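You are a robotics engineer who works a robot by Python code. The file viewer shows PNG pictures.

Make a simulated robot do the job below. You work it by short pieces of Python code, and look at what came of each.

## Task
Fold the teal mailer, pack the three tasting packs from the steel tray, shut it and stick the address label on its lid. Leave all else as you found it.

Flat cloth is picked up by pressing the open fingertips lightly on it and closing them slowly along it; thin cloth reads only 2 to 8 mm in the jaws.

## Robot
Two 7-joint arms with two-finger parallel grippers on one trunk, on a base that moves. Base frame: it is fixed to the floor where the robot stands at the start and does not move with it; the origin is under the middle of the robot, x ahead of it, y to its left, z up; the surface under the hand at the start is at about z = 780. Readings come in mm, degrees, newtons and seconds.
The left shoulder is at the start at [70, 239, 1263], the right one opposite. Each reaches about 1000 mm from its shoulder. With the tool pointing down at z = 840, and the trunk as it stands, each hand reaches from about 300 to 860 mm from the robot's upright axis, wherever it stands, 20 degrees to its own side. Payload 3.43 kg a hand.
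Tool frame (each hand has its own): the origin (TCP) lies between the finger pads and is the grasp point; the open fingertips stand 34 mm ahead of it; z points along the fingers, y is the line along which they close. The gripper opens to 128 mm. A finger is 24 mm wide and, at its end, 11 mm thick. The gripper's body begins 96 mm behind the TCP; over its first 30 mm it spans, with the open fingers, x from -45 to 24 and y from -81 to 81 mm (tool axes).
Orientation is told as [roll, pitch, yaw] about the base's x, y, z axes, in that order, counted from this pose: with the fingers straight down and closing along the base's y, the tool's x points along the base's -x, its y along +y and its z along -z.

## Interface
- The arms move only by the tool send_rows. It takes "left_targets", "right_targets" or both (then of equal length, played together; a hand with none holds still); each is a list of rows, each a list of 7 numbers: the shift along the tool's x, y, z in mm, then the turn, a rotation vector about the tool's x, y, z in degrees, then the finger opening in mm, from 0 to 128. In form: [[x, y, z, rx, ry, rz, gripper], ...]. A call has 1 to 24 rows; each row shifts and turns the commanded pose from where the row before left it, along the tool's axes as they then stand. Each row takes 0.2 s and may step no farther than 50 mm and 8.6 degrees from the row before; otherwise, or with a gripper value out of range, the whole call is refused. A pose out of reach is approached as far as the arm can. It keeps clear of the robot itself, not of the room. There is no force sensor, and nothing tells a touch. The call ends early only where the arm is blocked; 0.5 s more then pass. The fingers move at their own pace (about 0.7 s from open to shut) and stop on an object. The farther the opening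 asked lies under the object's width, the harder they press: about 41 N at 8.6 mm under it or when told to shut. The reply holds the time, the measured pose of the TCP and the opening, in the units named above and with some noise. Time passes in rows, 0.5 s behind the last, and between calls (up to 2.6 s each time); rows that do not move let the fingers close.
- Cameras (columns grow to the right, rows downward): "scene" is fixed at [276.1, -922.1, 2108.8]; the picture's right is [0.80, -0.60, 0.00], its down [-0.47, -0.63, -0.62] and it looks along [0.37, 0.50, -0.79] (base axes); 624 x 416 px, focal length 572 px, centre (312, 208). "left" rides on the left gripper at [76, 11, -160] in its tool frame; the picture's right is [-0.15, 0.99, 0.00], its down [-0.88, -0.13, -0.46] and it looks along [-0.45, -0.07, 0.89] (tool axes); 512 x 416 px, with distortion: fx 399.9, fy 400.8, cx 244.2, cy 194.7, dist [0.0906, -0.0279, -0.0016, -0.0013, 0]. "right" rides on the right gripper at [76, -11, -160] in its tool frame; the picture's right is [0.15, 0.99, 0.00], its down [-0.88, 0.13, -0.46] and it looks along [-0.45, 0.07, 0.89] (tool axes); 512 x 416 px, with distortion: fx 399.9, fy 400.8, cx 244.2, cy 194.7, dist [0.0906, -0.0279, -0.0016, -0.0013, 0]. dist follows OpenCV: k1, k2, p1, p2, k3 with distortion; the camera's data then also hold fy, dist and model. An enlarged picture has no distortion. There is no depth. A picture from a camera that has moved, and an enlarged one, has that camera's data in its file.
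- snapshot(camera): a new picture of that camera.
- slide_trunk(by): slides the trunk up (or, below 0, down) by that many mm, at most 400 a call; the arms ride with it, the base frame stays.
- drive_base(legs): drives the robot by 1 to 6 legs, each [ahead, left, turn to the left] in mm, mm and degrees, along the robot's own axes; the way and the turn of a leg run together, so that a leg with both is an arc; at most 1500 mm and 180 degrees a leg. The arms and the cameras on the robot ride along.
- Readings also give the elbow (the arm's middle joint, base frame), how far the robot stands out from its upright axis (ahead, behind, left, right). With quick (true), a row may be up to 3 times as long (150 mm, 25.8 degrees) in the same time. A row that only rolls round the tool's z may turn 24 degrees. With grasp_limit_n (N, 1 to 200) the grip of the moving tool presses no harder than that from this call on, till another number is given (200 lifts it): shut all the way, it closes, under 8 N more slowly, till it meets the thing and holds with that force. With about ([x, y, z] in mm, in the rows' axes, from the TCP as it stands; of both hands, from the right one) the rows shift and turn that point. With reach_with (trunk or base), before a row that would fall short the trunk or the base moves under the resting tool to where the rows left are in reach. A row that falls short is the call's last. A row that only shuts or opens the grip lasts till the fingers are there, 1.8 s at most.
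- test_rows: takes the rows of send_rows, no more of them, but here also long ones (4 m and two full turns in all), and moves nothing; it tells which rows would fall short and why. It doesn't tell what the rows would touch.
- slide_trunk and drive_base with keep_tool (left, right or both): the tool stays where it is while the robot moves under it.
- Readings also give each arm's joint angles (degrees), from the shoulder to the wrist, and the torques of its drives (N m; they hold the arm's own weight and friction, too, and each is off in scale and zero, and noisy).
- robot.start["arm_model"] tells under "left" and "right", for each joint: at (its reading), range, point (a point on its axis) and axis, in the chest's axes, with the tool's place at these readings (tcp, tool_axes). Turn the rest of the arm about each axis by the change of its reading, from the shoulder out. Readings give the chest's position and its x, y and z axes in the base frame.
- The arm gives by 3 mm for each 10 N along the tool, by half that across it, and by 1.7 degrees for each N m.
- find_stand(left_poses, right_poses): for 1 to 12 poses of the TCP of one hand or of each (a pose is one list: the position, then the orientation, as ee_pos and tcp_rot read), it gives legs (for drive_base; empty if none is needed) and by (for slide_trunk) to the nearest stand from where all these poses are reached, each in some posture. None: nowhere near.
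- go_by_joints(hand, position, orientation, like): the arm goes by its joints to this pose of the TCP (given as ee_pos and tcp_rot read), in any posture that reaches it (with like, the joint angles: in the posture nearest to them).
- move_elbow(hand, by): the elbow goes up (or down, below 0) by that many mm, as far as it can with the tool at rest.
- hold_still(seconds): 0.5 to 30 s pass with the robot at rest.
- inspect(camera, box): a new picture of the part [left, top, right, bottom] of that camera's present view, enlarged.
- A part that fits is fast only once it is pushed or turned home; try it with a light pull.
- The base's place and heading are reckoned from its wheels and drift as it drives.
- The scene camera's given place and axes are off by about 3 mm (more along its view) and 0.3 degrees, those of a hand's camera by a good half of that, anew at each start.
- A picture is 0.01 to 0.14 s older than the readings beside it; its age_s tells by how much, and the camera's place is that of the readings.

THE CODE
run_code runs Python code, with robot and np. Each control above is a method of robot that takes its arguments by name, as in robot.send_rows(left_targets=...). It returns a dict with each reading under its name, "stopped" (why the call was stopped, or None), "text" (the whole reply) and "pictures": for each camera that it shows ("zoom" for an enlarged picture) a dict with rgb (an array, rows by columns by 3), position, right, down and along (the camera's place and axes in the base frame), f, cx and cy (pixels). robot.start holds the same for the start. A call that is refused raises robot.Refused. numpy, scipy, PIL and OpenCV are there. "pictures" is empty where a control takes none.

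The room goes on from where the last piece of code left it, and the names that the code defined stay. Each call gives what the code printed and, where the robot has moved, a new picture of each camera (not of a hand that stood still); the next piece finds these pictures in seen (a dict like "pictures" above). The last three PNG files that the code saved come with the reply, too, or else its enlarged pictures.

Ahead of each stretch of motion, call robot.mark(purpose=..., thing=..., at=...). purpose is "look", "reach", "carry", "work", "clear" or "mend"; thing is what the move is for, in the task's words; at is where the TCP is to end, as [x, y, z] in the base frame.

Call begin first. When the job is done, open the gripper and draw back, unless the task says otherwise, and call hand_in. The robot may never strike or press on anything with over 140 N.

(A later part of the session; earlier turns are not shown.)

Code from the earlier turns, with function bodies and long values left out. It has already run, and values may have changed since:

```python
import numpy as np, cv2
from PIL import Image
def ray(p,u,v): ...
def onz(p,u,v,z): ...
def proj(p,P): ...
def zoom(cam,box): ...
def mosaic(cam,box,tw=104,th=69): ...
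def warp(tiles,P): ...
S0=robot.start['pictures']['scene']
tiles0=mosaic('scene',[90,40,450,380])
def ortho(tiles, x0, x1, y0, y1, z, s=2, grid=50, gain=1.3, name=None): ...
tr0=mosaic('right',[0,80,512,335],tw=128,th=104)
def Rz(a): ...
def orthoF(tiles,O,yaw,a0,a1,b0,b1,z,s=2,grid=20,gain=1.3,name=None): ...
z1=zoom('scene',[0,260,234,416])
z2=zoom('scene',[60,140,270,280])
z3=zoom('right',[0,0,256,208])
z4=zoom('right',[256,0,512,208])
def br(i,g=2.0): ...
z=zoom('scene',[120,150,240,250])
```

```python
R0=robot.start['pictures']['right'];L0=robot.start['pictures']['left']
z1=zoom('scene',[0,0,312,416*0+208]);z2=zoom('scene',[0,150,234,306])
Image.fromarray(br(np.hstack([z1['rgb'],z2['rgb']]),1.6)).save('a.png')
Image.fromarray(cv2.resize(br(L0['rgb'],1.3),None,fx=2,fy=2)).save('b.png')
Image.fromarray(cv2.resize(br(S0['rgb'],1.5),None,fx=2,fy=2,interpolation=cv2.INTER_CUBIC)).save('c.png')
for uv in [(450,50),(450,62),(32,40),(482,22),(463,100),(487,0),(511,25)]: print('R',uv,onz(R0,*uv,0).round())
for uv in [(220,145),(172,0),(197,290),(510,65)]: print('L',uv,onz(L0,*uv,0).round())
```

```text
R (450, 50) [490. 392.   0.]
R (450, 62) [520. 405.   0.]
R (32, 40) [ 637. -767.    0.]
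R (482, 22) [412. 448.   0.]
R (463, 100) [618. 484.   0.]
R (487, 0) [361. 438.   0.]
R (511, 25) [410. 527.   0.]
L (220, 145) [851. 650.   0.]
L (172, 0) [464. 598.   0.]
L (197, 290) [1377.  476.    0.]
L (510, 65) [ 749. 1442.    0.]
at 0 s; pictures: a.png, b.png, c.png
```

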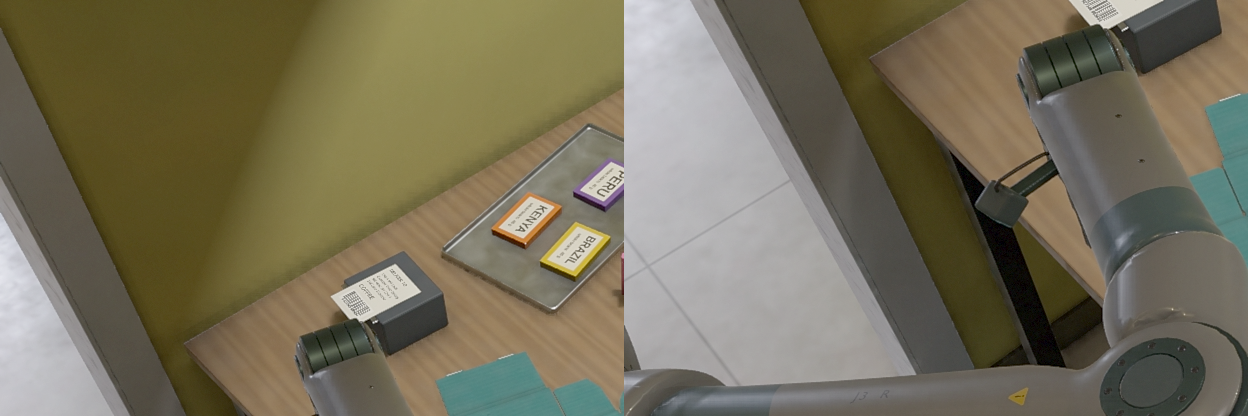

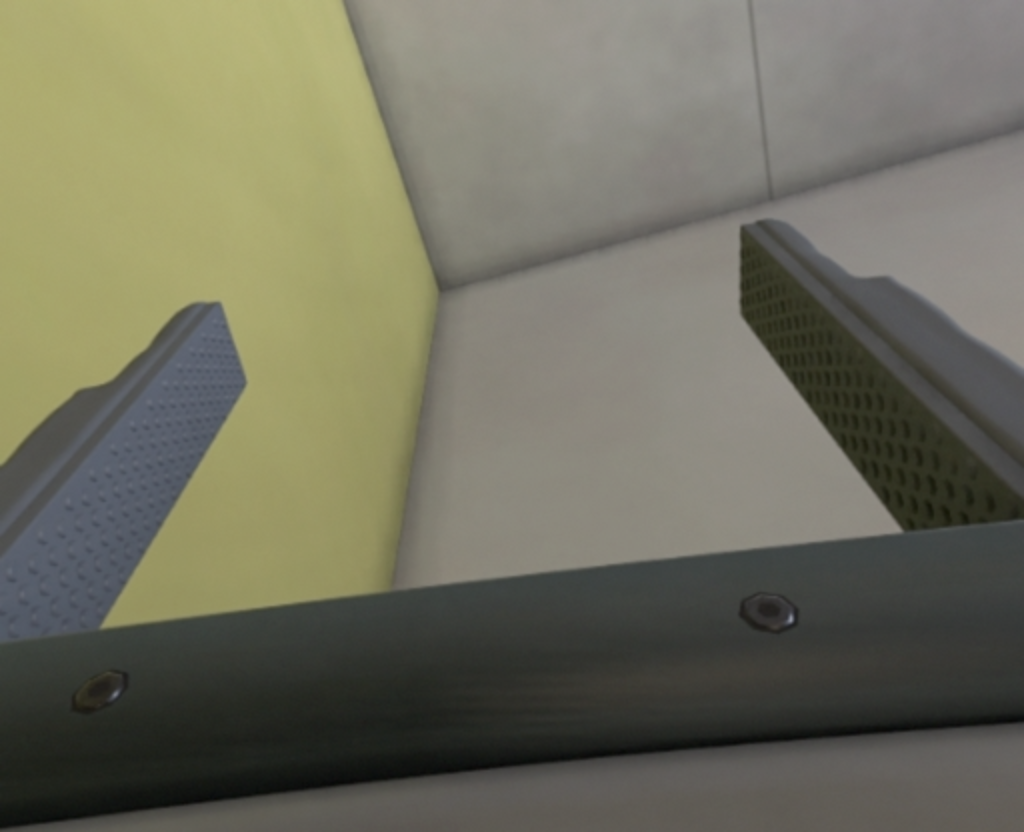

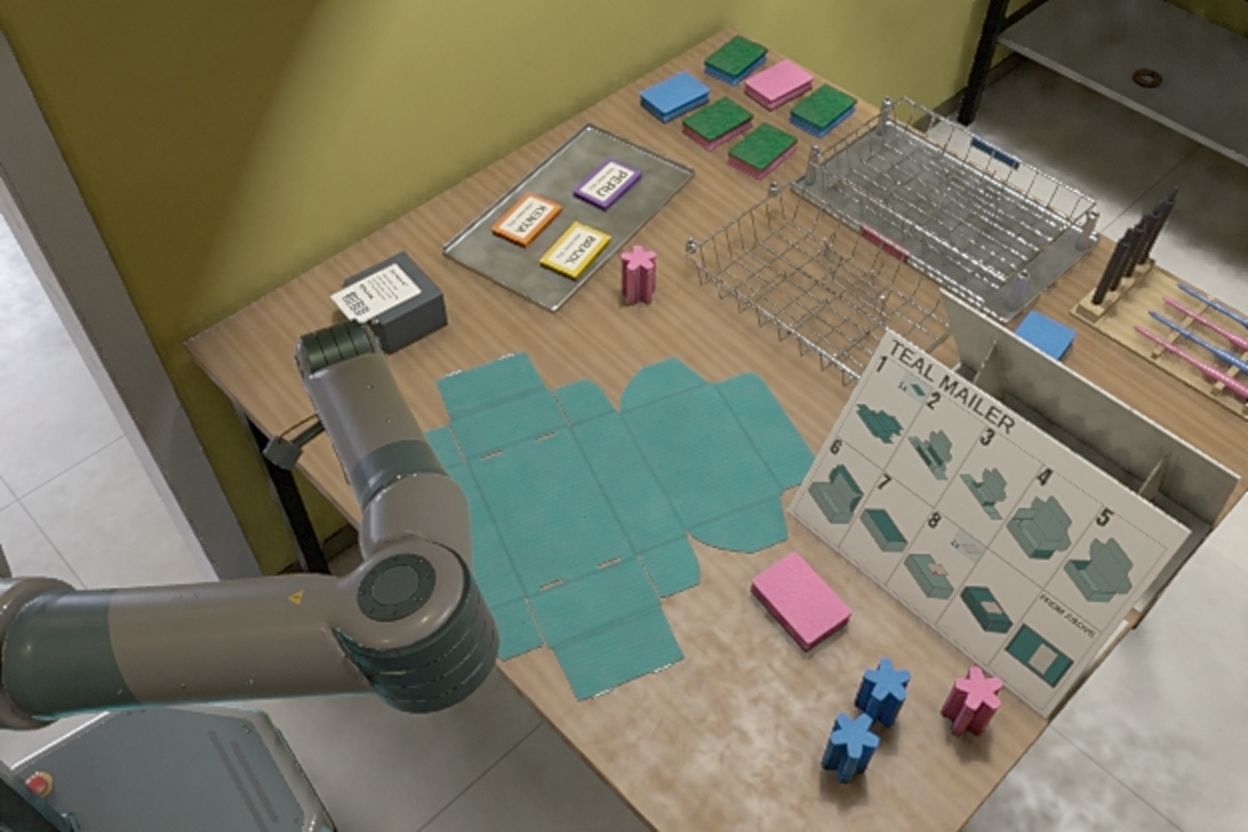

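```python
from scipy.spatial.transform import Rotation as Rot, Slerp
from scipy.optimize import least_squares
# wall frame: direction along the wall
wa=np.radians(7.2);wd=np.array([np.cos(wa),np.sin(wa),0]);wn=np.array([-np.sin(wa),np.cos(wa),0])
for nm,P in [('skirt',(412,448)),('skirt',(618,484)),('far',(464,598)),('far',(851,650)),('tablecorner',(437,442)),('tc2',(1674,597))]:
    print(nm,round(np.dot(P,wd[:2])),round(np.dot(P,wn[:2])))
def onplane(p,u,v,n,c):
    o,d=ray(p,u,v);return o+d*(c-o@n)/(d@n)
for nm,uv,c in [('casing r',(88,208),395),('corner',(70,208),395),('far edge',(59,208),555),('casing r',(0,15),395),('far edge',(0,88),555)]:
    P=onplane(S0,*uv,wn,c);print(nm,P.round(),round(P@wd))
AM=robot.start['arm_model']
def fk(side,q):
    m=AM[side];T=np.eye(4);pts=[]
    for i in range(7):
        ax=np.array(m['axis'][i]);ax=ax/np.linalg.norm(ax);p=np.array(m['point'][i])
        pts.append(T[:3,:3]@p+T[:3,3])
        th=np.radians(q[i]-m['at'][i]);K=np.array([[0,-ax[2],ax[1]],[ax[2],0,-ax[0]],[-ax[1],ax[0],0]])
        R=np.eye(3)+np.sin(th)*K+(1-np.cos(th))*K@K
        A=np.eye(4);A[:3,:3]=R;A[:3,3]=p-R@p;T=T@A
    return T[:3,:3]@np.array(m['tcp'])+T[:3,3],T[:3,:3]@np.array(m['tool_axes']).T,np.array(pts)
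R00=np.diag([-1.,1,-1])
def rpy2R(r): return Rot.from_euler('xyz',r,degrees=True).as_matrix()@R00
def R2rpy(R): return Rot.from_matrix(R@R00.T).as_euler('xyz',degrees=True)
for s in ['left','right']:
    p,R,pts=fk(s,AM[s]['at']);C=np.array(robot.start['chest axes']).T;c=np.array(robot.start['chest position'])
    print(s,(C@p+c).round(1),R2rpy(C@R).round(1),(pts@C.T+c).round())
print(fk('left',[0,0,0,0,0,0,0]))
t=robot.test_rows(left_targets=[[340,0,0,0,0,0,128],[0,-400,0,0,0,0,128]]);print(t)
```

```text
skirt 465 393
skirt 674 403
far 535 535
far 926 538
tablecorner 489 384
tc2 1736 382
casing r [379. 446. 638.] 432
corner [330. 440. 682.] 383
far edge [305. 598. 540.] 377
casing r [ 395.  448. 1346.] 448
far edge [ 324.  600. 1064.] 397
left [529.8 766.4 967.3] [ 0.  -0.1  0. ] [[  70.  162. 1263.]
 [  70.  239. 1263.]
 [ 109.  355. 1225.]
 [ 229.  621. 1149.]
 [ 320.  687. 1156.]
 [ 529.  766. 1203.]
 [ 529.  766. 1148.]]
right [ 482.6 -192.5 1058.7] [ 0.  -0.1 -0. ] [[  70. -164. 1263.]
 [  70. -240. 1263.]
 [ 159. -329. 1292.]
 [ 390. -512. 1355.]
 [ 441. -413. 1339.]
 [ 482. -193. 1295.]
 [ 482. -193. 1240.]]
(array([   69.06607088,   239.11580771, -1000.08394083]), array([[-1.00000978e+00,  1.23267977e-04,  3.61684700e-03],
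       [ 1.20385224e-04,  1.00000006e+00,  1.40654708e-03],
       [-3.61611798e-03,  1.40925934e-03, -1.00000969e+00]]), array([[ 6.55000000e+01,  1.61500000e+02,  8.00000000e-01],
       [ 6.54952593e+01,  2.37699997e+02,  9.01973867e-01],
       [ 6.59366290e+01,  2.37893369e+02, -1.27632760e+02],
       [ 9.96915469e+01,  2.38324615e+02, -4.27373847e+02],
       [ 6.74055178e+01,  2.38468743e+02, -5.35191478e+02],
       [ 6.82486342e+01,  2.38810944e+02, -7.64081784e+02],
       [ 6.84431493e+01,  2.38914606e+02, -8.19082252e+02]]))
{'stopped': None, 'text': 'left hand would fall short: row 2 (row 2: joint 4 at its end (1 is at the shoulder); short by 152.0 mm and 0.0 degrees; the last pose is in reach with the trunk moved by -350.0 mm; with reach_with the robot looks for a place from which the rows are in reach)', 'left hand would fall short': 'row 2 (row 2: joint 4 at its end (1 is at the shoulder); short by 152.0 mm and 0.0 degrees; the last pose is in reach with the trunk moved by -350.0 mm; with reach_with the robot looks for a place from which the rows are in reach)', 'pictures': {}}
at 0 s; pictures: scene
```

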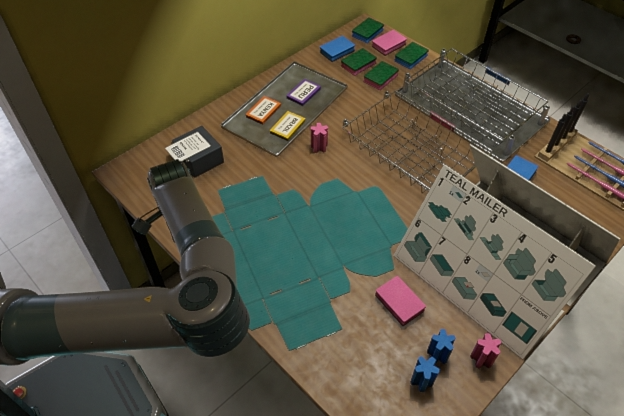

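```python
ST={k:v for k,v in robot.start.items() if k!='pictures'}
LOG=[]
def upd(r):
    for k,v in r.items():
        if k not in('pictures',): ST[k]=v
    LOG.append({k:v for k,v in ST.items() if k!='arm_model'})
    return r
def pose(s): return np.array(ST[s+'_ee_pos'],float),rpy2R(ST[s+'_tcp_rot'])
def chest(): return np.array(ST['chest position'],float),np.array(ST['chest axes'],float).T
def fkw(s,q,ch=None):
    c,C=ch or chest();p,R,pts=fk(s,q);return C@p+c,C@R,pts@C.T+c
def jac(s,q,ch=None):
    p,R,pts=fkw(s,q,ch);J=np.zeros((6,7))
    for i in range(7):
        d=np.array(q,float);d[i]+=0.01;p2,R2,_=fkw(s,d,ch)
        J[:3,i]=(p2-p)/0.01;J[3:,i]=Rot.from_matrix(R2@R.T).as_rotvec()*300/0.01
    return p,R,J
def dik(s,q,pt,Rt,ch=None,it=8,null=0.0):
    q=np.array(q,float);rg=np.array(AM[s]['range'])
    for _ in range(it):
        p,R,J=jac(s,q,ch)
        e=np.r_[pt-p,Rot.from_matrix(Rt@R.T).as_rotvec()*300]
        if np.linalg.norm(e)<0.2 and not null:break
        Ji=J.T@np.linalg.inv(J@J.T+0.01*np.eye(6))
        dq=Ji@e
        if null: dq+=(np.eye(7)-Ji@J)@(-(q-rg.mean(1))/(rg[:,1]-rg[:,0])**2*1e4*null)
        m=np.abs(dq).max()
        if m>15:dq*=15/m
        q=np.clip(q+dq,rg[:,0],rg[:,1])
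    p,R,_=fkw(s,q,ch)
    return q,np.linalg.norm(pt-p)
def rows_from(p,R,seq):
    rows=[]
    for (pn,Rn,g) in seq:
        rows.append([float(x) for x in np.r_[R.T@(np.array(pn)-p),np.degrees(Rot.from_matrix(R.T@Rn).as_rotvec()),g]]);p,R=np.array(pn,float),Rn
    return rows
def path(wps,step=42,astep=7.5,n=None,blend=0.0,ease=True):
    """wps: [(p,R,g),...] first is the start. corners rounded by blend (mm). returns row poses"""
    P=np.array([w[0] for w in wps],float);G=np.array([w[2] for w in wps],float);RR=Rot.from_matrix(np.array([w[1] for w in wps]))
    d=[max(np.linalg.norm(P[i+1]-P[i])/step,np.degrees((RR[i].inv()*RR[i+1]).magnitude())/astep,1e-3) for i in range(len(P)-1)]
    t=np.r_[0,np.cumsum(d)];sl=Slerp(t,RR)
    def at(u):
        u=np.clip(u,0,t[-1]);return np.array([np.interp(u,t,P[:,k]) for k in range(3)]).T
    N=n or int(np.ceil(t[-1]+(1 if ease and t[-1]>2 else 0)))
    N=max(N,1)
    w=np.ones(N)
    if ease and N>=3: w[0]=0.6;w[-1]=0.45
    us=np.cumsum(w)/w.sum()*t[-1];out=[]
    for u in us:
        b=min(blend/step,u,t[-1]-u)
        p=at(u+np.linspace(-b,b,9)).mean(0) if b>0 else at(u)
        out.append((p,sl(min(u,t[-1])).as_matrix(),float(np.interp(u,t,G))))
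    return out
def sim(s,seq,q=None,ch=None,null=0.0,show=1):
    q=np.array(q if q is not None else ST[s+'_joint angles'],float)
    for i,(p,R,g) in enumerate(seq):
        q,e=dik(s,q,np.array(p),R,ch,null=null)
        if show and (i%show==0 or i==len(seq)-1): print(i,np.round(p),'el',fkw(s,q,ch)[2][3].round(),'q',q.round(),'err',round(e,1))
    return q
p,R=pose('left')
seq=path([(p,R,128),((330,760,985),R,128),((190,700,1000),R,128)],blend=60)
for nl in (0,0.3): qq=sim('left',seq,null=nl,show=2)
print(robot.test_rows(left_targets=rows_from(p,R,seq))['text'])
```

```text
0 [509. 768. 966.] el [ 205.  631. 1150.] q [  40.   68.  -19.   62.   64. -101.  -19.] err 0.0
2 [431. 764. 974.] el [ 108.  664. 1214.] q [  6.  83.  -5.  77.  83. -90. -12.] err 0.0
4 [353. 758. 983.] el [  42.  650. 1143.] q [ -25.   71.   42.   89.   72. -105.  -14.] err 0.0
6 [278. 738. 991.] el [ -13.  626. 1097.] q [ -32.   61.   58.  101.   68. -115.  -15.] err 0.0
8 [206. 707. 998.] el [ -86.  604. 1099.] q [ -46.   54.   71.  112.   73. -115.  -14.] err 1.5
9 [ 190.  700. 1000.] el [-102.  597. 1102.] q [ -49.   52.   74.  114.   74. -115.  -14.] err 0.5
0 [509. 768. 966.] el [ 203.  632. 1154.] q [  40.   68.  -21.   62.   65. -101.  -19.] err 0.0
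2 [431. 764. 974.] el [ 109.  666. 1239.] q [ 15.  87. -19.  77.  88. -85. -12.] err 0.0
4 [353. 758. 983.] el [  57.  659. 1348.] q [ 23. 104. -49.  89. 105. -66. -13.] err 0.0
6 [278. 738. 991.] el [-1.000e+00  6.430e+02  1.391e+03] q [ 34. 114. -66. 101. 106. -59. -13.] err 0.0
8 [206. 707. 998.] el [ -55.  615. 1428.] q [ 39. 123. -76. 112. 106. -54. -13.] err 0.0
9 [ 190.  700. 1000.] el [ -66.  608. 1435.] q [ 40. 125. -78. 114. 105. -52. -13.] err 0.0
every row is in reach
at 0 s; pictures: scene
```

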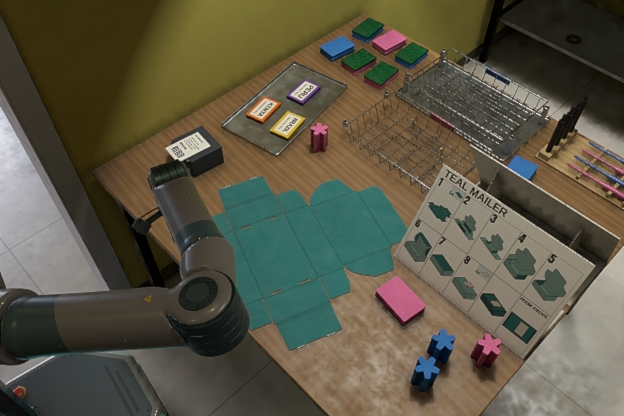

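```python
BO=np.array([727.,-149.,782.]);BY=-12.6
def B(a,b,h): return BO+Rz(BY)@np.array([a,b,h],float)
def Bd(v): return Rz(BY)@np.array(v,float)
def toB(P): return (np.asarray(P)-BO)@Rz(BY)
def unit(v): v=np.array(v,float);return v/np.linalg.norm(v)
def frame(z,x):
    z=unit(z);x=np.array(x,float);x=unit(x-z*(x@z));return np.column_stack([x,np.cross(z,x),z])
def BF(z,x): return Rz(BY)@frame(z,x)
def tip2tcp(P,R,y=0,x=0): return np.array(P)-R@np.array([x,y,34.])
sd=lambda a:np.sin(np.radians(a));cd=lambda a:np.cos(np.radians(a))
def swivel_set(s,p,R,ch,n=14):
    rg=np.array(AM[s]['range']);out=[]
    rs=np.random.RandomState(0)
    for k in range(n):
        q0=np.array([rs.uniform(-20,110),rs.uniform(5,80),rs.uniform(-110,10),90,rs.uniform(0,120),-70,rs.uniform(-90,90)])
        q,e=dik(s,q0,p,R,ch,it=25)
        pp,RR,pts=fkw(s,q,ch)
        if e<1 and Rot.from_matrix(RR.T@R).magnitude()<0.01: out.append((q,pts[3]))
    return out
def chat(x,y,hd,dz=0): return np.array([x,y,1263+dz])+Rz(hd)@np.array([5,0,0]),Rz(hd)
keys={}
R=BF([0,0,-1],[0,1,0]);keys['front']=(tip2tcp(B(-107,40,0),R),R)
R=BF([0,0,-1],[-1,0,0]);keys['flaplift']=(tip2tcp(B(250,130,0),R),R)
R=BF([0,-cd(40),-sd(40)],[-1,0,0]);keys['flappinch']=(tip2tcp(B(250,135,20),R),R)
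R=BF([0,-1,0],[0,0,-1]);keys['flap90 camdown']=(tip2tcp(B(79,140,170),R),R)
R=BF([0,-cd(40),-sd(40)],[1,0,0]);keys['flappinch2']=(tip2tcp(B(250,135,20),R),R)
R=BF([0,-1,0],[0,0,1]);keys['flap90 camup']=(tip2tcp(B(79,140,170),R),R)
R=BF([0,0,-1],[-1,0,0]);keys['sidelift']=(tip2tcp(B(0,234,0),R),R)
R=BF([0,-1,-1],[-1,0,0]);keys['side45']=(tip2tcp(B(0,100,55),R),R)
for stand in [(230,-200,0,0),(250,-200,-10,100)]:
  print(stand)
  ch=chat(*stand)
  for k,(p,R) in keys.items():
    o=swivel_set('left',p,R,ch,8)
    o.sort(key=lambda t:t[1]@wn)
    print(' ',k,len(o),[(t[0].round().astype(int).tolist(),int(t[1]@wn),int(t[1][2])) for t in ([o[0],o[-1]] if o else [])])
```

```text
(230, -200, 0, 0)
  front 7 [([30, 27, -56, 126, 44, -115, -30], 139, 930), ([56, 34, -88, 126, 57, -92, -11], 172, 1056)]
  flaplift 8 [([58, 1, -35, 42, 30, -94, 8], -55, 1059), ([69, 9, -79, 42, 71, -80, 20], -15, 1120)]
  flappinch 0 []
  flap90 camdown 8 [([35, 17, 3, 59, 105, -113, -83], 91, 947), ([51, 40, -65, 59, 157, -87, -106], 218, 1058)]
  flappinch2 0 []
  flap90 camup 4 [([35, 23, -10, 59, 116, -106, 94], 128, 959), ([45, 38, -51, 59, 147, -90, 80], 206, 1030)]
  sidelift 8 [([27, 29, -26, 105, 40, -114, 20], 167, 936), ([63, 49, -85, 105, 69, -79, 45], 264, 1126)]
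  side45 8 [([22, 20, -7, 99, 73, -110, 19], 121, 901), ([59, 52, -82, 99, 113, -56, 16], 283, 1119)]
(250, -200, -10, 100)
  front 8 [([8, 31, -44, 124, 29, -105, -39], 144, 991), ([28, 41, -71, 124, 39, -92, -19], 172, 1064)]
  flaplift 8 [([44, 12, -27, 52, 27, -90, 10], -45, 1080), ([60, 23, -79, 52, 69, -72, 27], 6, 1166)]
  flappinch 0 []
  flap90 camdown 8 [([22, 24, 9, 57, 105, -113, -96], 91, 1016), ([39, 49, -68, 57, 164, -87, -122], 204, 1136)]
  flappinch2 0 []
  flap90 camup 4 [([22, 30, -4, 57, 117, -106, 81], 127, 1031), ([31, 45, -47, 57, 150, -90, 66], 195, 1103)]
  sidelift 8 [([7, 32, -13, 105, 33, -103, 16], 162, 1002), ([39, 57, -71, 105, 58, -72, 45], 255, 1170)]
  side45 8 [([5, 24, 3, 98, 70, -101, 8], 123, 977), ([37, 60, -71, 98, 110, -47, 8], 271, 1179)]
at 0 s; pictures: none, as the robot has not moved
```

```python
CMD={}
def send(left=None,right=None,fresh=True,verbose=True,**kw):
    """left/right: lists of (p,R,g). fresh: rows are counted from the measured pose, else from the tracked command"""
    args={};n=max(len(left or []),len(right or []))
    fr=fresh if isinstance(fresh,dict) else {'left':fresh,'right':fresh}
    for s,seq in(('left',left),('right',right)):
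        if seq:
            seq=list(seq)+[seq[-1]]*(n-len(seq))
            p,R=pose(s) if (fr.get(s,True) or s not in CMD) else CMD[s][:2]
            args[s+'_targets']=rows_from(p,R,seq)
    r=upd(robot.send_rows(**args,**kw))
    for s,seq in(('left',left),('right',right)):
        if seq: CMD[s]=seq[-1]
    if verbose: rep(r)
    return r
def rep(r=None):
    if r is not None:
        print('t',r.get('time_s'),'stopped',r.get('stopped'))
        extra=[l for l in r['text'].split('\n') if not any(l.startswith(k) for k in('time_s','left_','right_','trunk','robot x','stands','chest'))]
        if extra: print(extra)
    for s in('left','right'):
        p,R=pose(s)
        e=''
        if s in CMD: e='err %s %.1fdeg'%(np.round(Rz(BY).T@(p-CMD[s][0]),1),np.degrees(Rot.from_matrix(CMD[s][1].T@R).magnitude()))
        print(s,p,'B',toB(p).round(1),'rpy',ST[s+'_tcp_rot'],'g',ST[s+'_grip_width'],e,'\n   q',ST[s+'_joint angles'],'el',ST[s+'_elbow'],'tq',ST[s+'_joint torques'])
    print('base',ST['robot x, y, heading'],'chest',ST['chest position'])
def test(left=None,right=None,start=None):
    args={};n=max(len(left or []),len(right or []))
    for s,seq in(('left',left),('right',right)):
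        if seq:
            seq=list(seq)+[seq[-1]]*(n-len(seq));args[s+'_targets']=rows_from(*pose(s),seq)
    return robot.test_rows(**args)['text']
p,R=pose('left')
seq=path([(p,R,128),((330,750,975),R,110),((190,660,980),R,100)],blend=60)
print(test(left=seq))
robot.mark(purpose='reach',thing='teal mailer (left hand out of the doorway first)',at=[190,660,980])
r=send(left=seq)
```

```text
every row is in reach
t 3.3 stopped None
["left joints allow a turn about the tool's z of: [170.0, -230.0]"]
left [188.3 660.  980.5] B [-702.2  672.   198.5] rpy [0.0, -0.1, 0.3] g 100.8 err [-1.7 -0.4  0.5] 0.4deg 
   q [24.7, 127.3, -75.2, 121.8, 104.8, -37.3, -7.2] el [-21.8, 601.1, 1480.3] tq [-0.8, 21.68, 5.62, -2.32, -0.18, -0.8, -0.02]
right [ 486.  -190.4 1055.4] B [-226.2  -93.   273.4] rpy [-0.1, 0.2, 0.0] g 128.0  
   q [107.6, 43.3, -107.1, 125.3, 97.7, -78.8, 79.4] el [391.3, -510.5, 1355.5] tq [22.36, -3.6, 8.74, -1.78, -0.03, -0.16, 0.03]
base [-1.9, 2.1, 0.1] chest [2.3, 0.9, 1263.7]
at 3 s; pictures: scene, left
```

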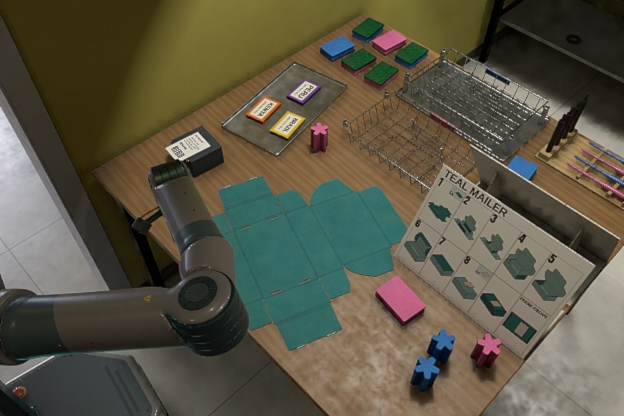

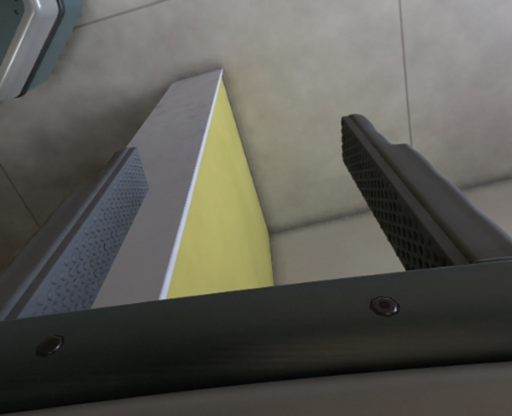

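```python
for uv in [(222,68),(172,82),(270,232),(0,100),(22,95),(82,2)]:
    P=onz(seen['left'],*uv,0);print(uv,P.round(),round(P@wd),round(P@wn))
q0=robot.start['left_joint angles']
for nl in (0.1,0.3,0.6,1.0):
    print(nl,sim('left',seq,q=q0,null=nl,show=0).round(1))
def nullopt(s,q,p,R,ch,w=None,it=60):
    for _ in range(it//10): q,e=dik(s,q,p,R,ch,it=10,null=0.6)
    q,e=dik(s,q,p,R,ch,it=5)
    return q,e
print(nullopt('left',ST['left_joint angles'],*pose('left'),None))
print(nullopt('right',ST['right_joint angles'],*pose('right'),None))
print(nullopt('left',q0,np.array(robot.start['left_ee_pos']),R00,None))
```

```text
(222, 68) [301. 583.   0.] 371 541
(172, 82) [318. 439.   0.] 371 396
(270, 232) [846. 654.   0.] 921 543
(0, 100) [307. -41.   0.] 299 -79
(22, 95) [301.  23.   0.] 301 -15
(82, 2) [100. 263.   0.] 133 248
0.1 [ 30.9 125.3 -76.3 120.8 102.  -43.   -5.5]
0.3 [ 35.7 124.6 -77.8 120.8 100.1 -46.4  -4.5]
0.6 [ 35.7 124.6 -77.8 120.8 100.1 -46.4  -4.5]
1.0 [ 35.5 124.6 -77.8 120.8 100.2 -46.3  -4.6]
(array([ 35.51181492, 124.96692947, -78.07372143, 121.01391599,
       100.09547674, -45.80929258,  -4.38165707]), np.float64(0.03742413357148436))
(array([  82.23429749,   43.18773071,  -75.35994127,  124.29862009,
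         90.79259404, -101.01327115,   80.47878834]), np.float64(0.03656247200584107))
(array([ 47.7807833 ,  65.00122614, -25.88502452,  55.791413  ,
        62.15774412, -99.9465844 , -21.24515227]), np.float64(0.01685582570741723))
at 3 s; pictures: none, as the robot has not moved
```

```python
robot.mark(purpose='reach',thing='teal mailer (stand in front of it)',at=[188,420,980])
r=upd(robot.drive_base(legs=[[0,-240,0]]));CMD.clear();rep(r)
```

```text
t 5.8 stopped None
left [191.7 418.2 980.1] B [-646.1  436.8  198.1] rpy [-0.1, -0.1, 0.2] g 100.8  
   q [24.7, 127.2, -75.1, 121.7, 104.9, -37.3, -7.2] el [-16.9, 357.2, 1478.9] tq [-0.24, 21.92, 5.99, -2.12, -0.23, -0.79, 0.02]
right [ 486.4 -432.1 1057.3] B [-173.  -328.8  275.3] rpy [-0.1, 0.1, -0.2] g 128.0  
   q [107.6, 43.2, -107.1, 125.3, 97.7, -78.8, 79.4] el [389.5, -752.8, 1354.6] tq [22.43, -3.71, 8.69, -1.84, -0.06, -0.22, -0.01]
base [1.5, -237.7, -0.1] chest [5.2, -239.1, 1263.5]
at 6 s; pictures: scene, right, left
```

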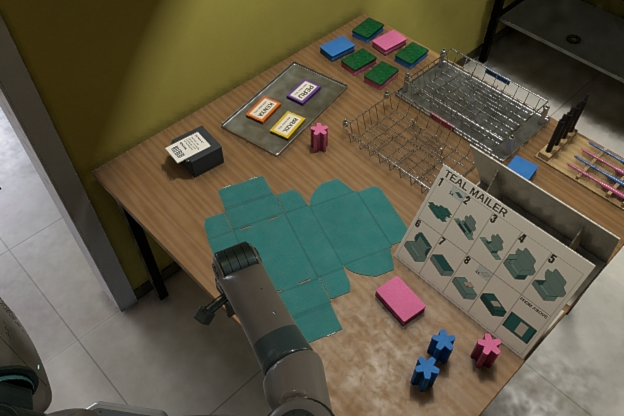

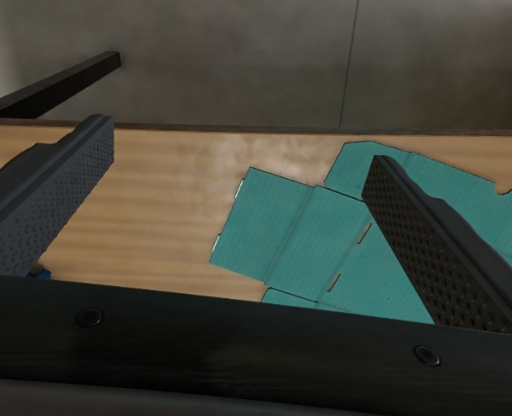

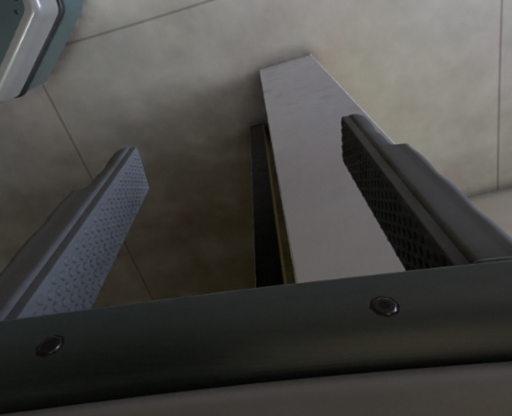

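```python
tr1=mosaic('right',[0,104,512,312],tw=128,th=104)
def toolview(tiles,s,x,y0,y1,z0,z1,sc=8,gain=2.5):
    p,R=pose(s)
    Y,Z=np.meshgrid(np.arange(y0,y1,1/sc),np.arange(z1,z0,-1/sc))
    P=np.stack([np.full_like(Y,x),Y,Z],-1)@R.T+p
    im=br(warp(tiles,P),gain)
    for y in np.arange(np.ceil(y0/10)*10,y1,10):
        cv2.putText(im,str(int(y)),(int((y-y0)*sc)-10,14),0,0.4,(255,255,0),1)
        for z in np.arange(np.ceil(z0/10)*10,z1,10):
            cv2.drawMarker(im,(int((y-y0)*sc),int((z1-z)*sc)),(255,0,0),cv2.MARKER_CROSS,5,1)
            cv2.putText(im,str(int(z)),(2,int((z1-z)*sc)+4),0,0.4,(255,255,0),1)
    return im
a=toolview(tr1,'right',12,-105,-45,-70,45);b=toolview(tr1,'right',12,45,105,-70,45)
Image.fromarray(np.hstack([a,b])).save('a.png')
a=orthoF(tr1,(727,-149),-12.6,-180,100,-300,-60,783,s=3.2)
b=orthoF(tr0,(727,-149),-12.6,-180,100,-300,-60,783,s=3.2)
Image.fromarray(np.hstack([a,b])).save('b.png')
```

```text
at 6 s; pictures: a.png, b.png
```

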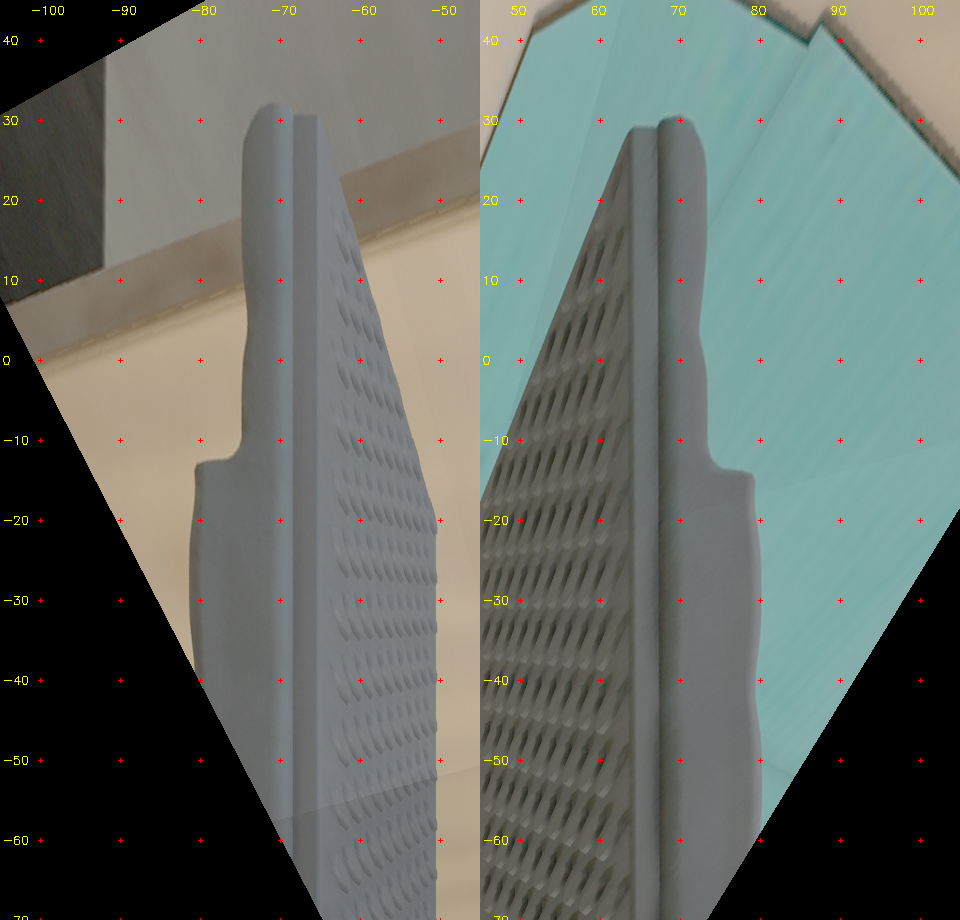

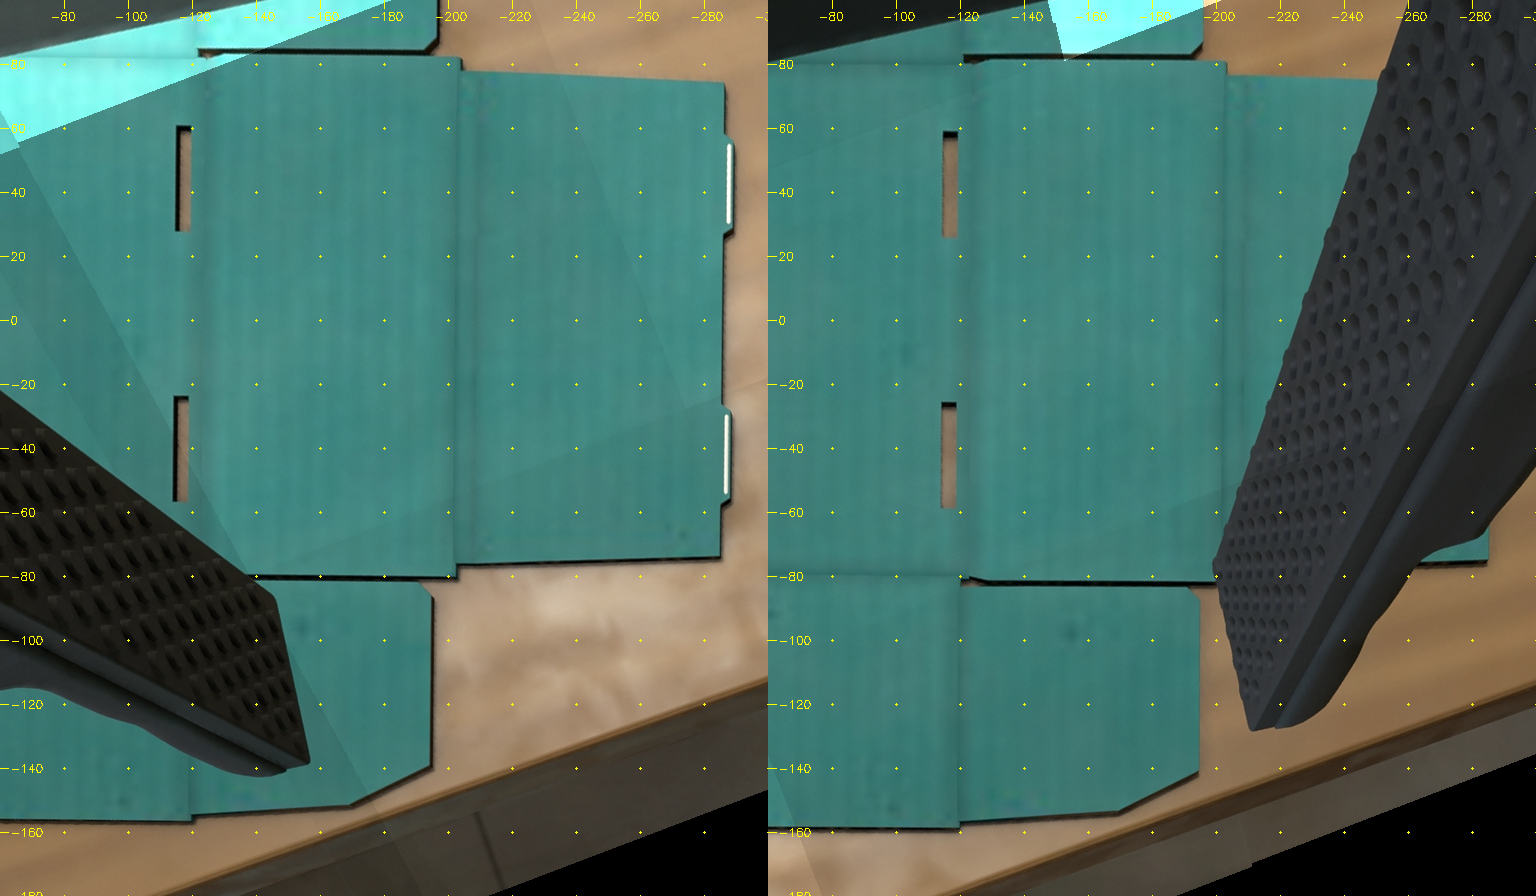

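```python
BO=np.array([728.,-148.5,781.]);BY=-12.7
from matplotlib.path import Path as MPath
```

```text
Traceback (most recent call last):
  File "code15", line 3, in <module>
    from matplotlib.path import Path as MPath
ModuleNotFoundError: No module named 'matplotlib'
at 6 s; pictures: none, as the robot has not moved
```

```python
from scipy.spatial import cKDTree
HC=1.2
def mir(p): return [(a,-b) for a,b in p]
def mira(p): return [(-a,b) for a,b in p]
ear=[(82,120.5),(82,190.5),(86,195),(139,195),(151,170),(154.5,120.5)]
dust=[(159,112.5),(160.5,122),(166,132),(174,142),(189,157),(205,169),(223,181),(279,181),(304,112.5)]
outer=[(-80.7,122.5),(-80.7,201.5),(80.7,201.5),(80.7,122.5)]
bridge=[(-76.3,201.5),(-76.3,207.5),(76.3,207.5),(76.3,201.5)]
inner=[(-76.3,207.5),(-73.3,284.5),(-57,284.5),(-55,287.7),(-29,287.7),(-27,284.5),(27,284.5),(29,287.7),(55,287.7),(57,284.5),(73.3,284.5),(76.3,207.5)]
PAN={ # name: parent, hinge point (a,b), outward dir, polygon
'base':(None,None,None,[(-79.3,-122.5),(-79.3,122.5),(79.3,122.5),(79.3,-122.5)]),
'F':('base',(-79.3,0),(-1,0),[(-79.3,-120.5),(-157.5,-120.5),(-157.5,120.5),(-79.3,120.5)]),
'K':('base',(79.3,0),(1,0),[(79.3,-120.5),(157.3,-120.5),(157.3,120.5),(79.3,120.5)]),
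'lid':('K',(157.5,0),(1,0),[(157.5,-112.5),(311,-112.5),(311,112.5),(157.5,112.5)]),
'tuck':('lid',(311,0),(1,0),[(311,-107.5),(362,-107.5),(376,-101),(382,-87),(382,87),(376,101),(362,107.5),(311,107.5)]),
}
for s,sg,f in(('L',1,lambda p:p),('R',-1,mir)):
    PAN['eK'+s]=('K',(0,120.5*sg),(0,sg),f(ear));PAN['eF'+s]=('F',(0,120.5*sg),(0,sg),f(mira(ear)))
    PAN['d'+s]=('lid',(0,112.5*sg),(0,sg),f(dust))
    PAN['o'+s]=('base',(0,122.5*sg),(0,sg),f(outer));PAN['b'+s]=('o'+s,(0,201.5*sg),(0,sg),f(bridge));PAN['i'+s]=('b'+s,(0,207.5*sg),(0,sg),f(inner))
ANG={k:0. for k in PAN}
def pT(n,ang):
    par,hp,od,_=PAN[n]
    if par is None: return np.eye(4)
    ax=np.cross([od[0],od[1],0],[0,0,1.]);R=Rot.from_rotvec(ax*np.radians(ang.get(n,0))).as_matrix()
    p=np.array([hp[0],hp[1],HC]);A=np.eye(4);A[:3,:3]=R;A[:3,3]=p-R@p
    return pT(par,ang)@A
def pP(n,ang,ab,dn=0):
    """point of panel n (flat coords a,b; dn off the mid-plane to the inside) in box frame"""
    T=pT(n,ang);ab=np.atleast_2d(np.array(ab,float));P=np.c_[ab,np.full(len(ab),HC+dn)]@T[:3,:3].T+T[:3,3]
    return P if len(P)>1 else P[0]
def Bw(P): return np.asarray(P)@Rz(BY).T+BO
_S={}
for n in PAN:
    poly=np.array(PAN[n][3],np.float32);lo=poly.min(0);hi=poly.max(0)
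    g=[(a,b) for a in np.arange(lo[0],hi[0],6) for b in np.arange(lo[1],hi[1],6) if cv2.pointPolygonTest(poly,(float(a),float(b)),False)>=0]
    for i in range(len(poly)):
        p,q=poly[i],poly[(i+1)%len(poly)];g+=[tuple(p+(q-p)*t) for t in np.linspace(0,1,int(np.linalg.norm(q-p)/3)+2)]
    _S[n]=np.array(g,float)
def hboxes(s,g):
    cy=11 if s=='left' else -11
    bx={}
    for nm,sg in(('f+',1),('f-',-1)):
        bx[nm]=((-12,12),sorted((sg*g/2,sg*(g/2+11))),(-11,34));bx[nm+'r']=((-13,13),sorted((sg*g/2,sg*(g/2+17))),(-96,-11))
    bx['body']=((-45,26),(-82,82),(-128,-96));bx['neck']=((-48,45),(-52,52),(-280,-128))
    bx['cam']=((52,108),(cy-26,cy+26),(-200,-146));bx['brk']=((30,70),(cy-14,cy+14),(-200,-160))
    return {k:np.array(v,float) for k,v in bx.items()}
def dbox(P,p,R,b):
    L=(P-p)@R;d=np.maximum(b[:,0]-L,L-b[:,1]);return np.where((d<0).all(1),d.max(1),np.linalg.norm(np.maximum(d,0),axis=1))
def hpts(s,p,R,g,skip=()):
    out=[]
    for k,b in hboxes(s,g).items():
        if k in skip: continue
        ax=[np.linspace(b[i,0],b[i,1],max(2,int((b[i,1]-b[i,0])/12)+1)) for i in range(3)]
        out.append(np.stack(np.meshgrid(*ax),-1).reshape(-1,3))
    return np.vstack(out)@R.T+p
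def clear(s,pg,ang,ignore=(),other=None,thr=15):
    p,R,g=pg;res={}
    for n in PAN:
        P=Bw(pP(n,ang,_S[n]))
        for k,b in hboxes(s,g).items():
            if n in ignore and k[0]=='f': continue
            d=dbox(P,p,R,b).min()
            if d<thr and d<res.get(n,(0,99))[1]: res[n]=(k,round(float(d),1))
    zt=hpts(s,p,R,g)[:,2].min()-BO[2]
    if zt<thr: res['table']=round(float(zt),1)
    if other:
        so='right' if s=='left' else 'left';P=hpts(so,*other)
        ds={k:dbox(P,p,R,b).min() for k,b in hboxes(s,g).items()};k=min(ds,key=ds.get);res['other']=(k,round(float(ds[k])))
    return res
def overlay(pic,ang,names=None,col=(255,60,60),sc=1,gain=1.4,dn=1.0,hands=()):
    im=br(pic['rgb'],gain)
    if sc!=1: im=cv2.resize(im,None,fx=sc,fy=sc,interpolation=cv2.INTER_CUBIC)
    im=np.ascontiguousarray(im)
    def line(A,Bq,c):
        uv=(proj(pic,A+(Bq-A)*np.linspace(0,1,12)[:,None])+0.5)*sc-0.5
        ok=(np.abs(uv)<3000).all(1)
        for i in range(11):
            if ok[i] and ok[i+1]: cv2.line(im,tuple((uv[i]*16).astype(int).tolist()),tuple((uv[i+1]*16).astype(int).tolist()),c,1,cv2.LINE_AA,4)
    for n in (names if names is not None else PAN):
        P=Bw(pP(n,ang,PAN[n][3],dn))
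        for i in range(len(P)): line(P[i],P[(i+1)%len(P)],col)
    for s in hands:
        p,R=pose(s);g=ST[s+'_grip_width']
        for sg in(1,-1):
            Q=np.array([[12,sg*g/2,-20],[12,sg*g/2,34],[-12,sg*g/2,34],[-12,sg*g/2,-20]])@R.T+p
            for i in range(3): line(Q[i],Q[i+1],(255,255,0))
    return im
def save(im,n): Image.fromarray(im).save(n)
# holder pose: closed/open hand, lean front lf, lean right lr
def holder(a,b,lf,lr,g,h=2.4):
    up=unit([-np.tan(np.radians(lf)),-np.tan(np.radians(lr)),1]);R=BF(-up,[-1,0,0])
    C=np.array([[x,y,34] for x in(-12,12) for y in(-g/2-11,g/2+11)],float)@R.T
    c=B(a,b,h);tip=c.copy();tip[2]+= (R@[0,0,34])[2]-C[:,2].min()
    return tip-R@[0,0,34],R,g
def fork(n,ang,ab,gam,g,xs=1):
    """tool in the plane of panel n; tip at flat coords ab; gam: 2-vector (flat coords) from tip to wrist"""
    T=pT(n,ang)[:3,:3];up=T@unit([gam[0],gam[1],0]);nrm=T@[0,0,1.]
    z=-up;y=nrm*xs;R=Rz(BY)@np.column_stack([np.cross(y,z),y,z])
    return tip2tcp(Bw(pP(n,ang,ab)),R),R,g
Hh=holder(0,-62,36,0,70)
ch=chat(240,-240,0)
q=np.array([50,50,-70,80,80,-70,20.])
for K,e,gm in [(0,40,0),(30,36,18),(60,22,33),(90,0,40),(120,-5,45),(90,0,50),(90,45,55),(90,90,60),(90,120,60)]:
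    an=dict(ANG,K=K,eKL=e)
    W=fork('eKL',an,(120,145),(sd(gm),cd(gm)),7,-1)
    q,er=nullopt('left',q,W[0],W[1],ch,it=20);el=fkw('left',q,ch)[2][3]
    print(K,e,'x',(Rz(BY).T@W[1][:,0]).round(2),clear('left',W,an,('eKL',),Hh),'H',clear('right',Hh,an,('base',)),q.round(),round(er),'elwn',round(el@wn))
```

```text
0 40 x [-1.  0.  0.] {'table': 5.8, 'other': ('f-', 176)} H {'oR': ('f-', 14.6), 'table': 2.4} [ 45.  33. -44.  60. 101. -87.  -3.] 0 elwn 138
30 36 x [-0.91  0.25 -0.32] {'other': ('f-', 173)} H {'oR': ('f-', 14.6), 'table': 2.4} [ 43.  36. -43.  66. 102. -86. -24.] 0 elwn 158
60 22 x [-0.6   0.5  -0.62] {'other': ('f-', 171)} H {'oR': ('f-', 14.6), 'table': 2.4} [ 42.  38. -42.  69. 103. -86. -53.] 0 elwn 171
90 0 x [-0.    0.64 -0.77] {'other': ('f-', 167)} H {'oR': ('f-', 14.6), 'table': 2.4} [ 41.  40. -43.  73. 103. -85. -87.] 0 elwn 184
120 -5 x [ 0.41  0.7  -0.58] {'other': ('f-', 159)} H {'oR': ('f-', 14.6), 'table': 2.4} [  29.   50.  -40.   94.  100.  -60. -106.] 0 elwn 253
90 0 x [-0.    0.77 -0.64] {'dL': ('body', 13.1), 'other': ('f-', 165)} H {'oR': ('f-', 14.6), 'table': 2.4} [ 45.  43. -50.  80.  97. -81. -79.] 0 elwn 197
90 45 x [-0.58  0.58 -0.57] {'other': ('body', 93)} H {'oR': ('f-', 14.6), 'table': 2.4} [ 39.  55. -57. 111.  68. -54. -12.] 0 elwn 271
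90 90 x [-0.87  0.   -0.5 ] {'K': ('f-', 14.2), 'other': ('body', 20)} H {'oR': ('f-', 14.6), 'table': 2.4} [ 35.  45. -57. 125.  31. -82.  52.] 0 elwn 213
90 120 x [-0.75 -0.43 -0.5 ] {'K': ('f-', 5.2), 'lid': ('body', 3.4), 'other': ('cam', 1)} H {'oR': ('f-', 14.6), 'table': 2.4} [  33.   30.  -54.  122.   17. -106.   75.] 0 elwn 124
at 6 s; pictures: none, as the robot has not moved
```

```python
def lifter(sg,a,btip,h,phi,g):
    """open hand closing along b, leaning outward (side sg) by phi; the outer pad's tip edge at (a,btip,h)"""
    R=BF([0,-sg*sd(phi),-cd(phi)],[-1,0,0])
    return tip2tcp(B(a,btip,h),R,y=sg*g/2),R,g
DX=np.array([240.,0,0])
Wpre=lifter(1,112,200,120,3,100);Hpre=holder(0,-62,36,0,70,h=120)
p,R=pose('left')
sl=path([(p,R,100),((205,270,970),R,100),((420,90,960),Wpre[1],100),(Wpre[0]-DX,Wpre[1],100)],blend=70)
p,R=pose('right')
sr=path([(p,R,128),(Hpre[0]-DX+[0,0,20],Hpre[1],70)],n=len(sl))
print(len(sl),Wpre[0],Hpre[0])
ql=sim('left',sl,null=0.3,show=2);qr=sim('right',sr,null=0.3,show=4)
print(test(sl,sr))
```

```text
17 [870.64306344 -24.98985836 937.57020199] [ 694.87377152 -204.5895816   935.56000084]
0 [194. 393. 978.] el [ -26.  363. 1470.] q [ 28. 126. -75. 125.  99. -40.   0.] err 0.0
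2 [205. 312. 973.] el [ -12.  370. 1462.] q [ 26. 124. -70. 138.  84. -42.  23.] err 0.0
4 [241. 244. 969.] el [  23.  398. 1415.] q [ 24. 115. -59. 144.  77. -52.  40.] err 7.7
6 [302. 189. 965.] el [  81.  425. 1309.] q [ 22.  98. -42. 144.  79. -71.  46.] err 1.8
8 [366. 135. 963.] el [ 159.  410. 1176.] q [ 33.  76. -39. 140.  80. -93.  48.] err 0.0
10 [433.  86. 958.] el [ 244.  370. 1135.] q [ 48.  64. -51. 131.  79. -99.  48.] err 0.0
12 [505.  44. 951.] el [ 313.  327. 1129.] q [ 57.  54. -60. 120.  77. -99.  47.] err 0.0
14 [578.   4. 943.] el [ 370.  276. 1129.] q [ 63.  44. -65. 106.  75. -98.  44.] err 0.0
16 [631. -25. 938.] el [ 406.  233. 1131.] q [ 66.  37. -67.  95.  74. -97.  40.] err 0.0
0 [ 485. -424. 1053.] el [ 401. -751. 1310.] q [ 98.  43. -96. 126.  94. -86.  83.] err 0.1
4 [ 477. -367. 1028.] el [ 439. -697. 1229.] q [ 84.  34. -84. 131.  78. -98.  99.] err 0.0
8 [ 470. -310. 1003.] el [ 468. -625. 1190.] q [  79.   24.  -86.  133.   65. -105.  112.] err 0.0
12 [ 462. -253.  977.] el [ 475. -543. 1136.] q [  72.   12.  -88.  131.   51. -115.  119.] err 4.5
16 [ 455. -205.  956.] el [ 479. -472. 1132.] q [  73.    3.  -97.  126.   44. -115.  128.] err 15.7
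left hand would fall short: row 5 (row 5: joint 4 at its end (1 is at the shoulder); short by 20.0 mm and 1.0 degrees; another posture of the arm reaches the last pose; with reach_with the robot looks for a place from which the rows are in reach)
at 6 s; pictures: scene
```

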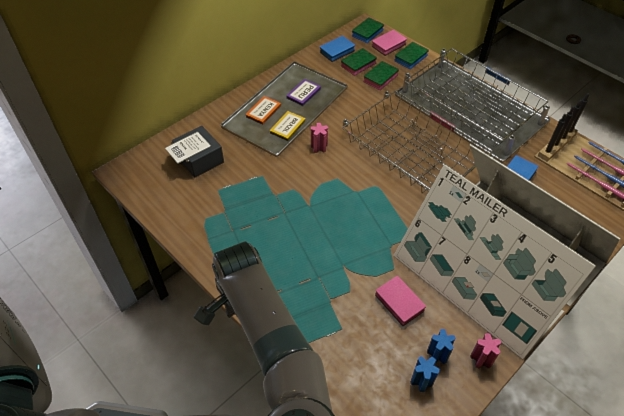

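```python
def wallclear(P):
    u,v=P@wd,P@wn
    du=max(371-u,0);dv=max(388-v,v-545,0)
    return np.hypot(du,dv)
def simc(s,seq,q=None,ch=None,null=0.3):
    q=np.array(q if q is not None else ST[s+'_joint angles'],float);mc=1e9;me=0;Q=[]
    for (p,R,g) in seq:
        q,e=dik(s,q,np.array(p),R,ch,null=null);pts=fkw(s,q,ch)[2];me=max(me,e);Q.append(q)
        mc=min(mc,min(wallclear(pts[3]+(pts[5]-pts[3])*t) for t in(0,.3,.6,1)))
    return round(mc),round(me,1),q.round(),np.array(Q)
DX=np.array([200.,0,0])
Wpre=lifter(1,112,200,100,3,100);Hpre=holder(0,-62,36,0,70,h=90)
p,R=pose('left')
for mid in [[(205,290,900),(330,150,890)],[(205,280,880),(330,100,880)],[(215,300,930),(380,170,920)]]:
    sl=path([(p,R,100),(mid[0],R,100),(mid[1],R,100),(Wpre[0]-DX,Wpre[1],100)],blend=60)
    print(mid,len(sl),[simc('left',sl,null=nl)[:3] for nl in(0.02,0.3)],test(sl)[:60])
p,R=pose('right')
sr=path([(p,R,128),(Hpre[0]-DX,Hpre[1],70)],n=len(sl));print(simc('right',sr)[:3],test(None,sr))
```

```text
[(205, 290, 900), (330, 150, 890)] 19 [(109, np.float64(0.0), array([  61.,   31.,  -57.,   85.,   66., -101.,   32.])), (98, np.float64(0.0), array([ 65.,  33., -66.,  85.,  71., -96.,  34.]))] every row is in reach
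[(205, 280, 880), (330, 100, 880)] 19 [(109, np.float64(3.7), array([  62.,   32.,  -60.,   85.,   67., -100.,   32.])), (101, np.float64(3.7), array([ 66.,  33., -66.,  85.,  71., -96.,  34.]))] left hand would fall short: row 8 (row 8: joint 4 at its end
[(215, 300, 930), (380, 170, 920)] 18 [(113, np.float64(0.0), array([  58.,   30.,  -53.,   85.,   63., -104.,   30.])), (95, np.float64(0.0), array([ 65.,  33., -65.,  85.,  71., -96.,  33.]))] every row is in reach
(607, np.float64(21.6), array([  54.,    6.,  -84.,  119.,   21., -115.,  103.])) every row is in reach
at 6 s; pictures: scene
```

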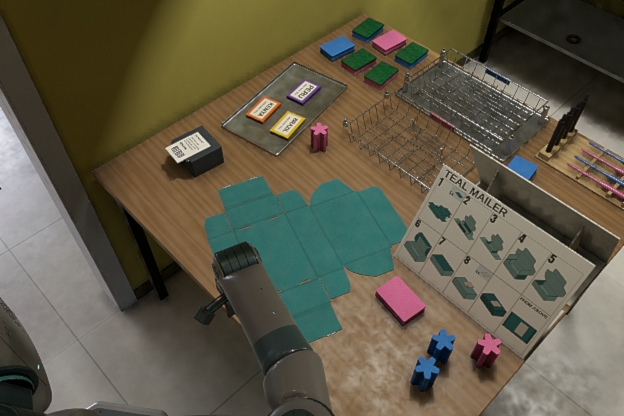

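```python
p,R=pose('left')
sl=path([(p,R,100),((205,290,900),R,100),((330,150,890),R,100),(Wpre[0]-DX,Wpre[1],100)],blend=60)
p,R=pose('right')
sr=path([(p,R,128),(Hpre[0]-DX,Hpre[1],70)],n=len(sl))
robot.mark(purpose='reach',thing='teal mailer',at=[float(v) for v in Wpre[0]])
r=send(sl,sr)
print('elbow wn',np.array(ST['left_elbow'])@wn)
```

```text
t 11.1 stopped None
["left joints allow a turn about the tool's z of: [210.0, -150.0]", "right joints allow a turn about the tool's z of: [50.0, -150.0]"]
left [669.5 -26.1 916.6] B [-84.  106.5 135.6] rpy [-2.8, 0.0, -12.8] g 100.8 err [-0.9 -1.3 -1. ] 0.2deg 
   q [60.6, 31.2, -57.1, 86.2, 65.7, -101.7, 32.4] el [412.2, 198.2, 1091.7] tq [25.53, 3.75, 8.75, 3.45, -0.21, -0.65, 0.0]
right [ 492.2 -205.1  903.8] B [-217.6 -107.1  122.8] rpy [-0.3, -35.9, -12.7] g 70.1 err [-2.5 -1.1 -1.8] 0.3deg 
   q [88.2, -0.7, -117.6, 119.6, 49.9, -94.8, 140.5] el [497.0, -447.5, 1235.3] tq [23.13, -1.26, 7.97, 1.07, -0.56, -0.73, 0.04]
base [1.5, -237.6, -0.1] chest [6.7, -239.6, 1264.0]
elbow wn 144.9747749253233
at 11 s; pictures: scene, right, left
```

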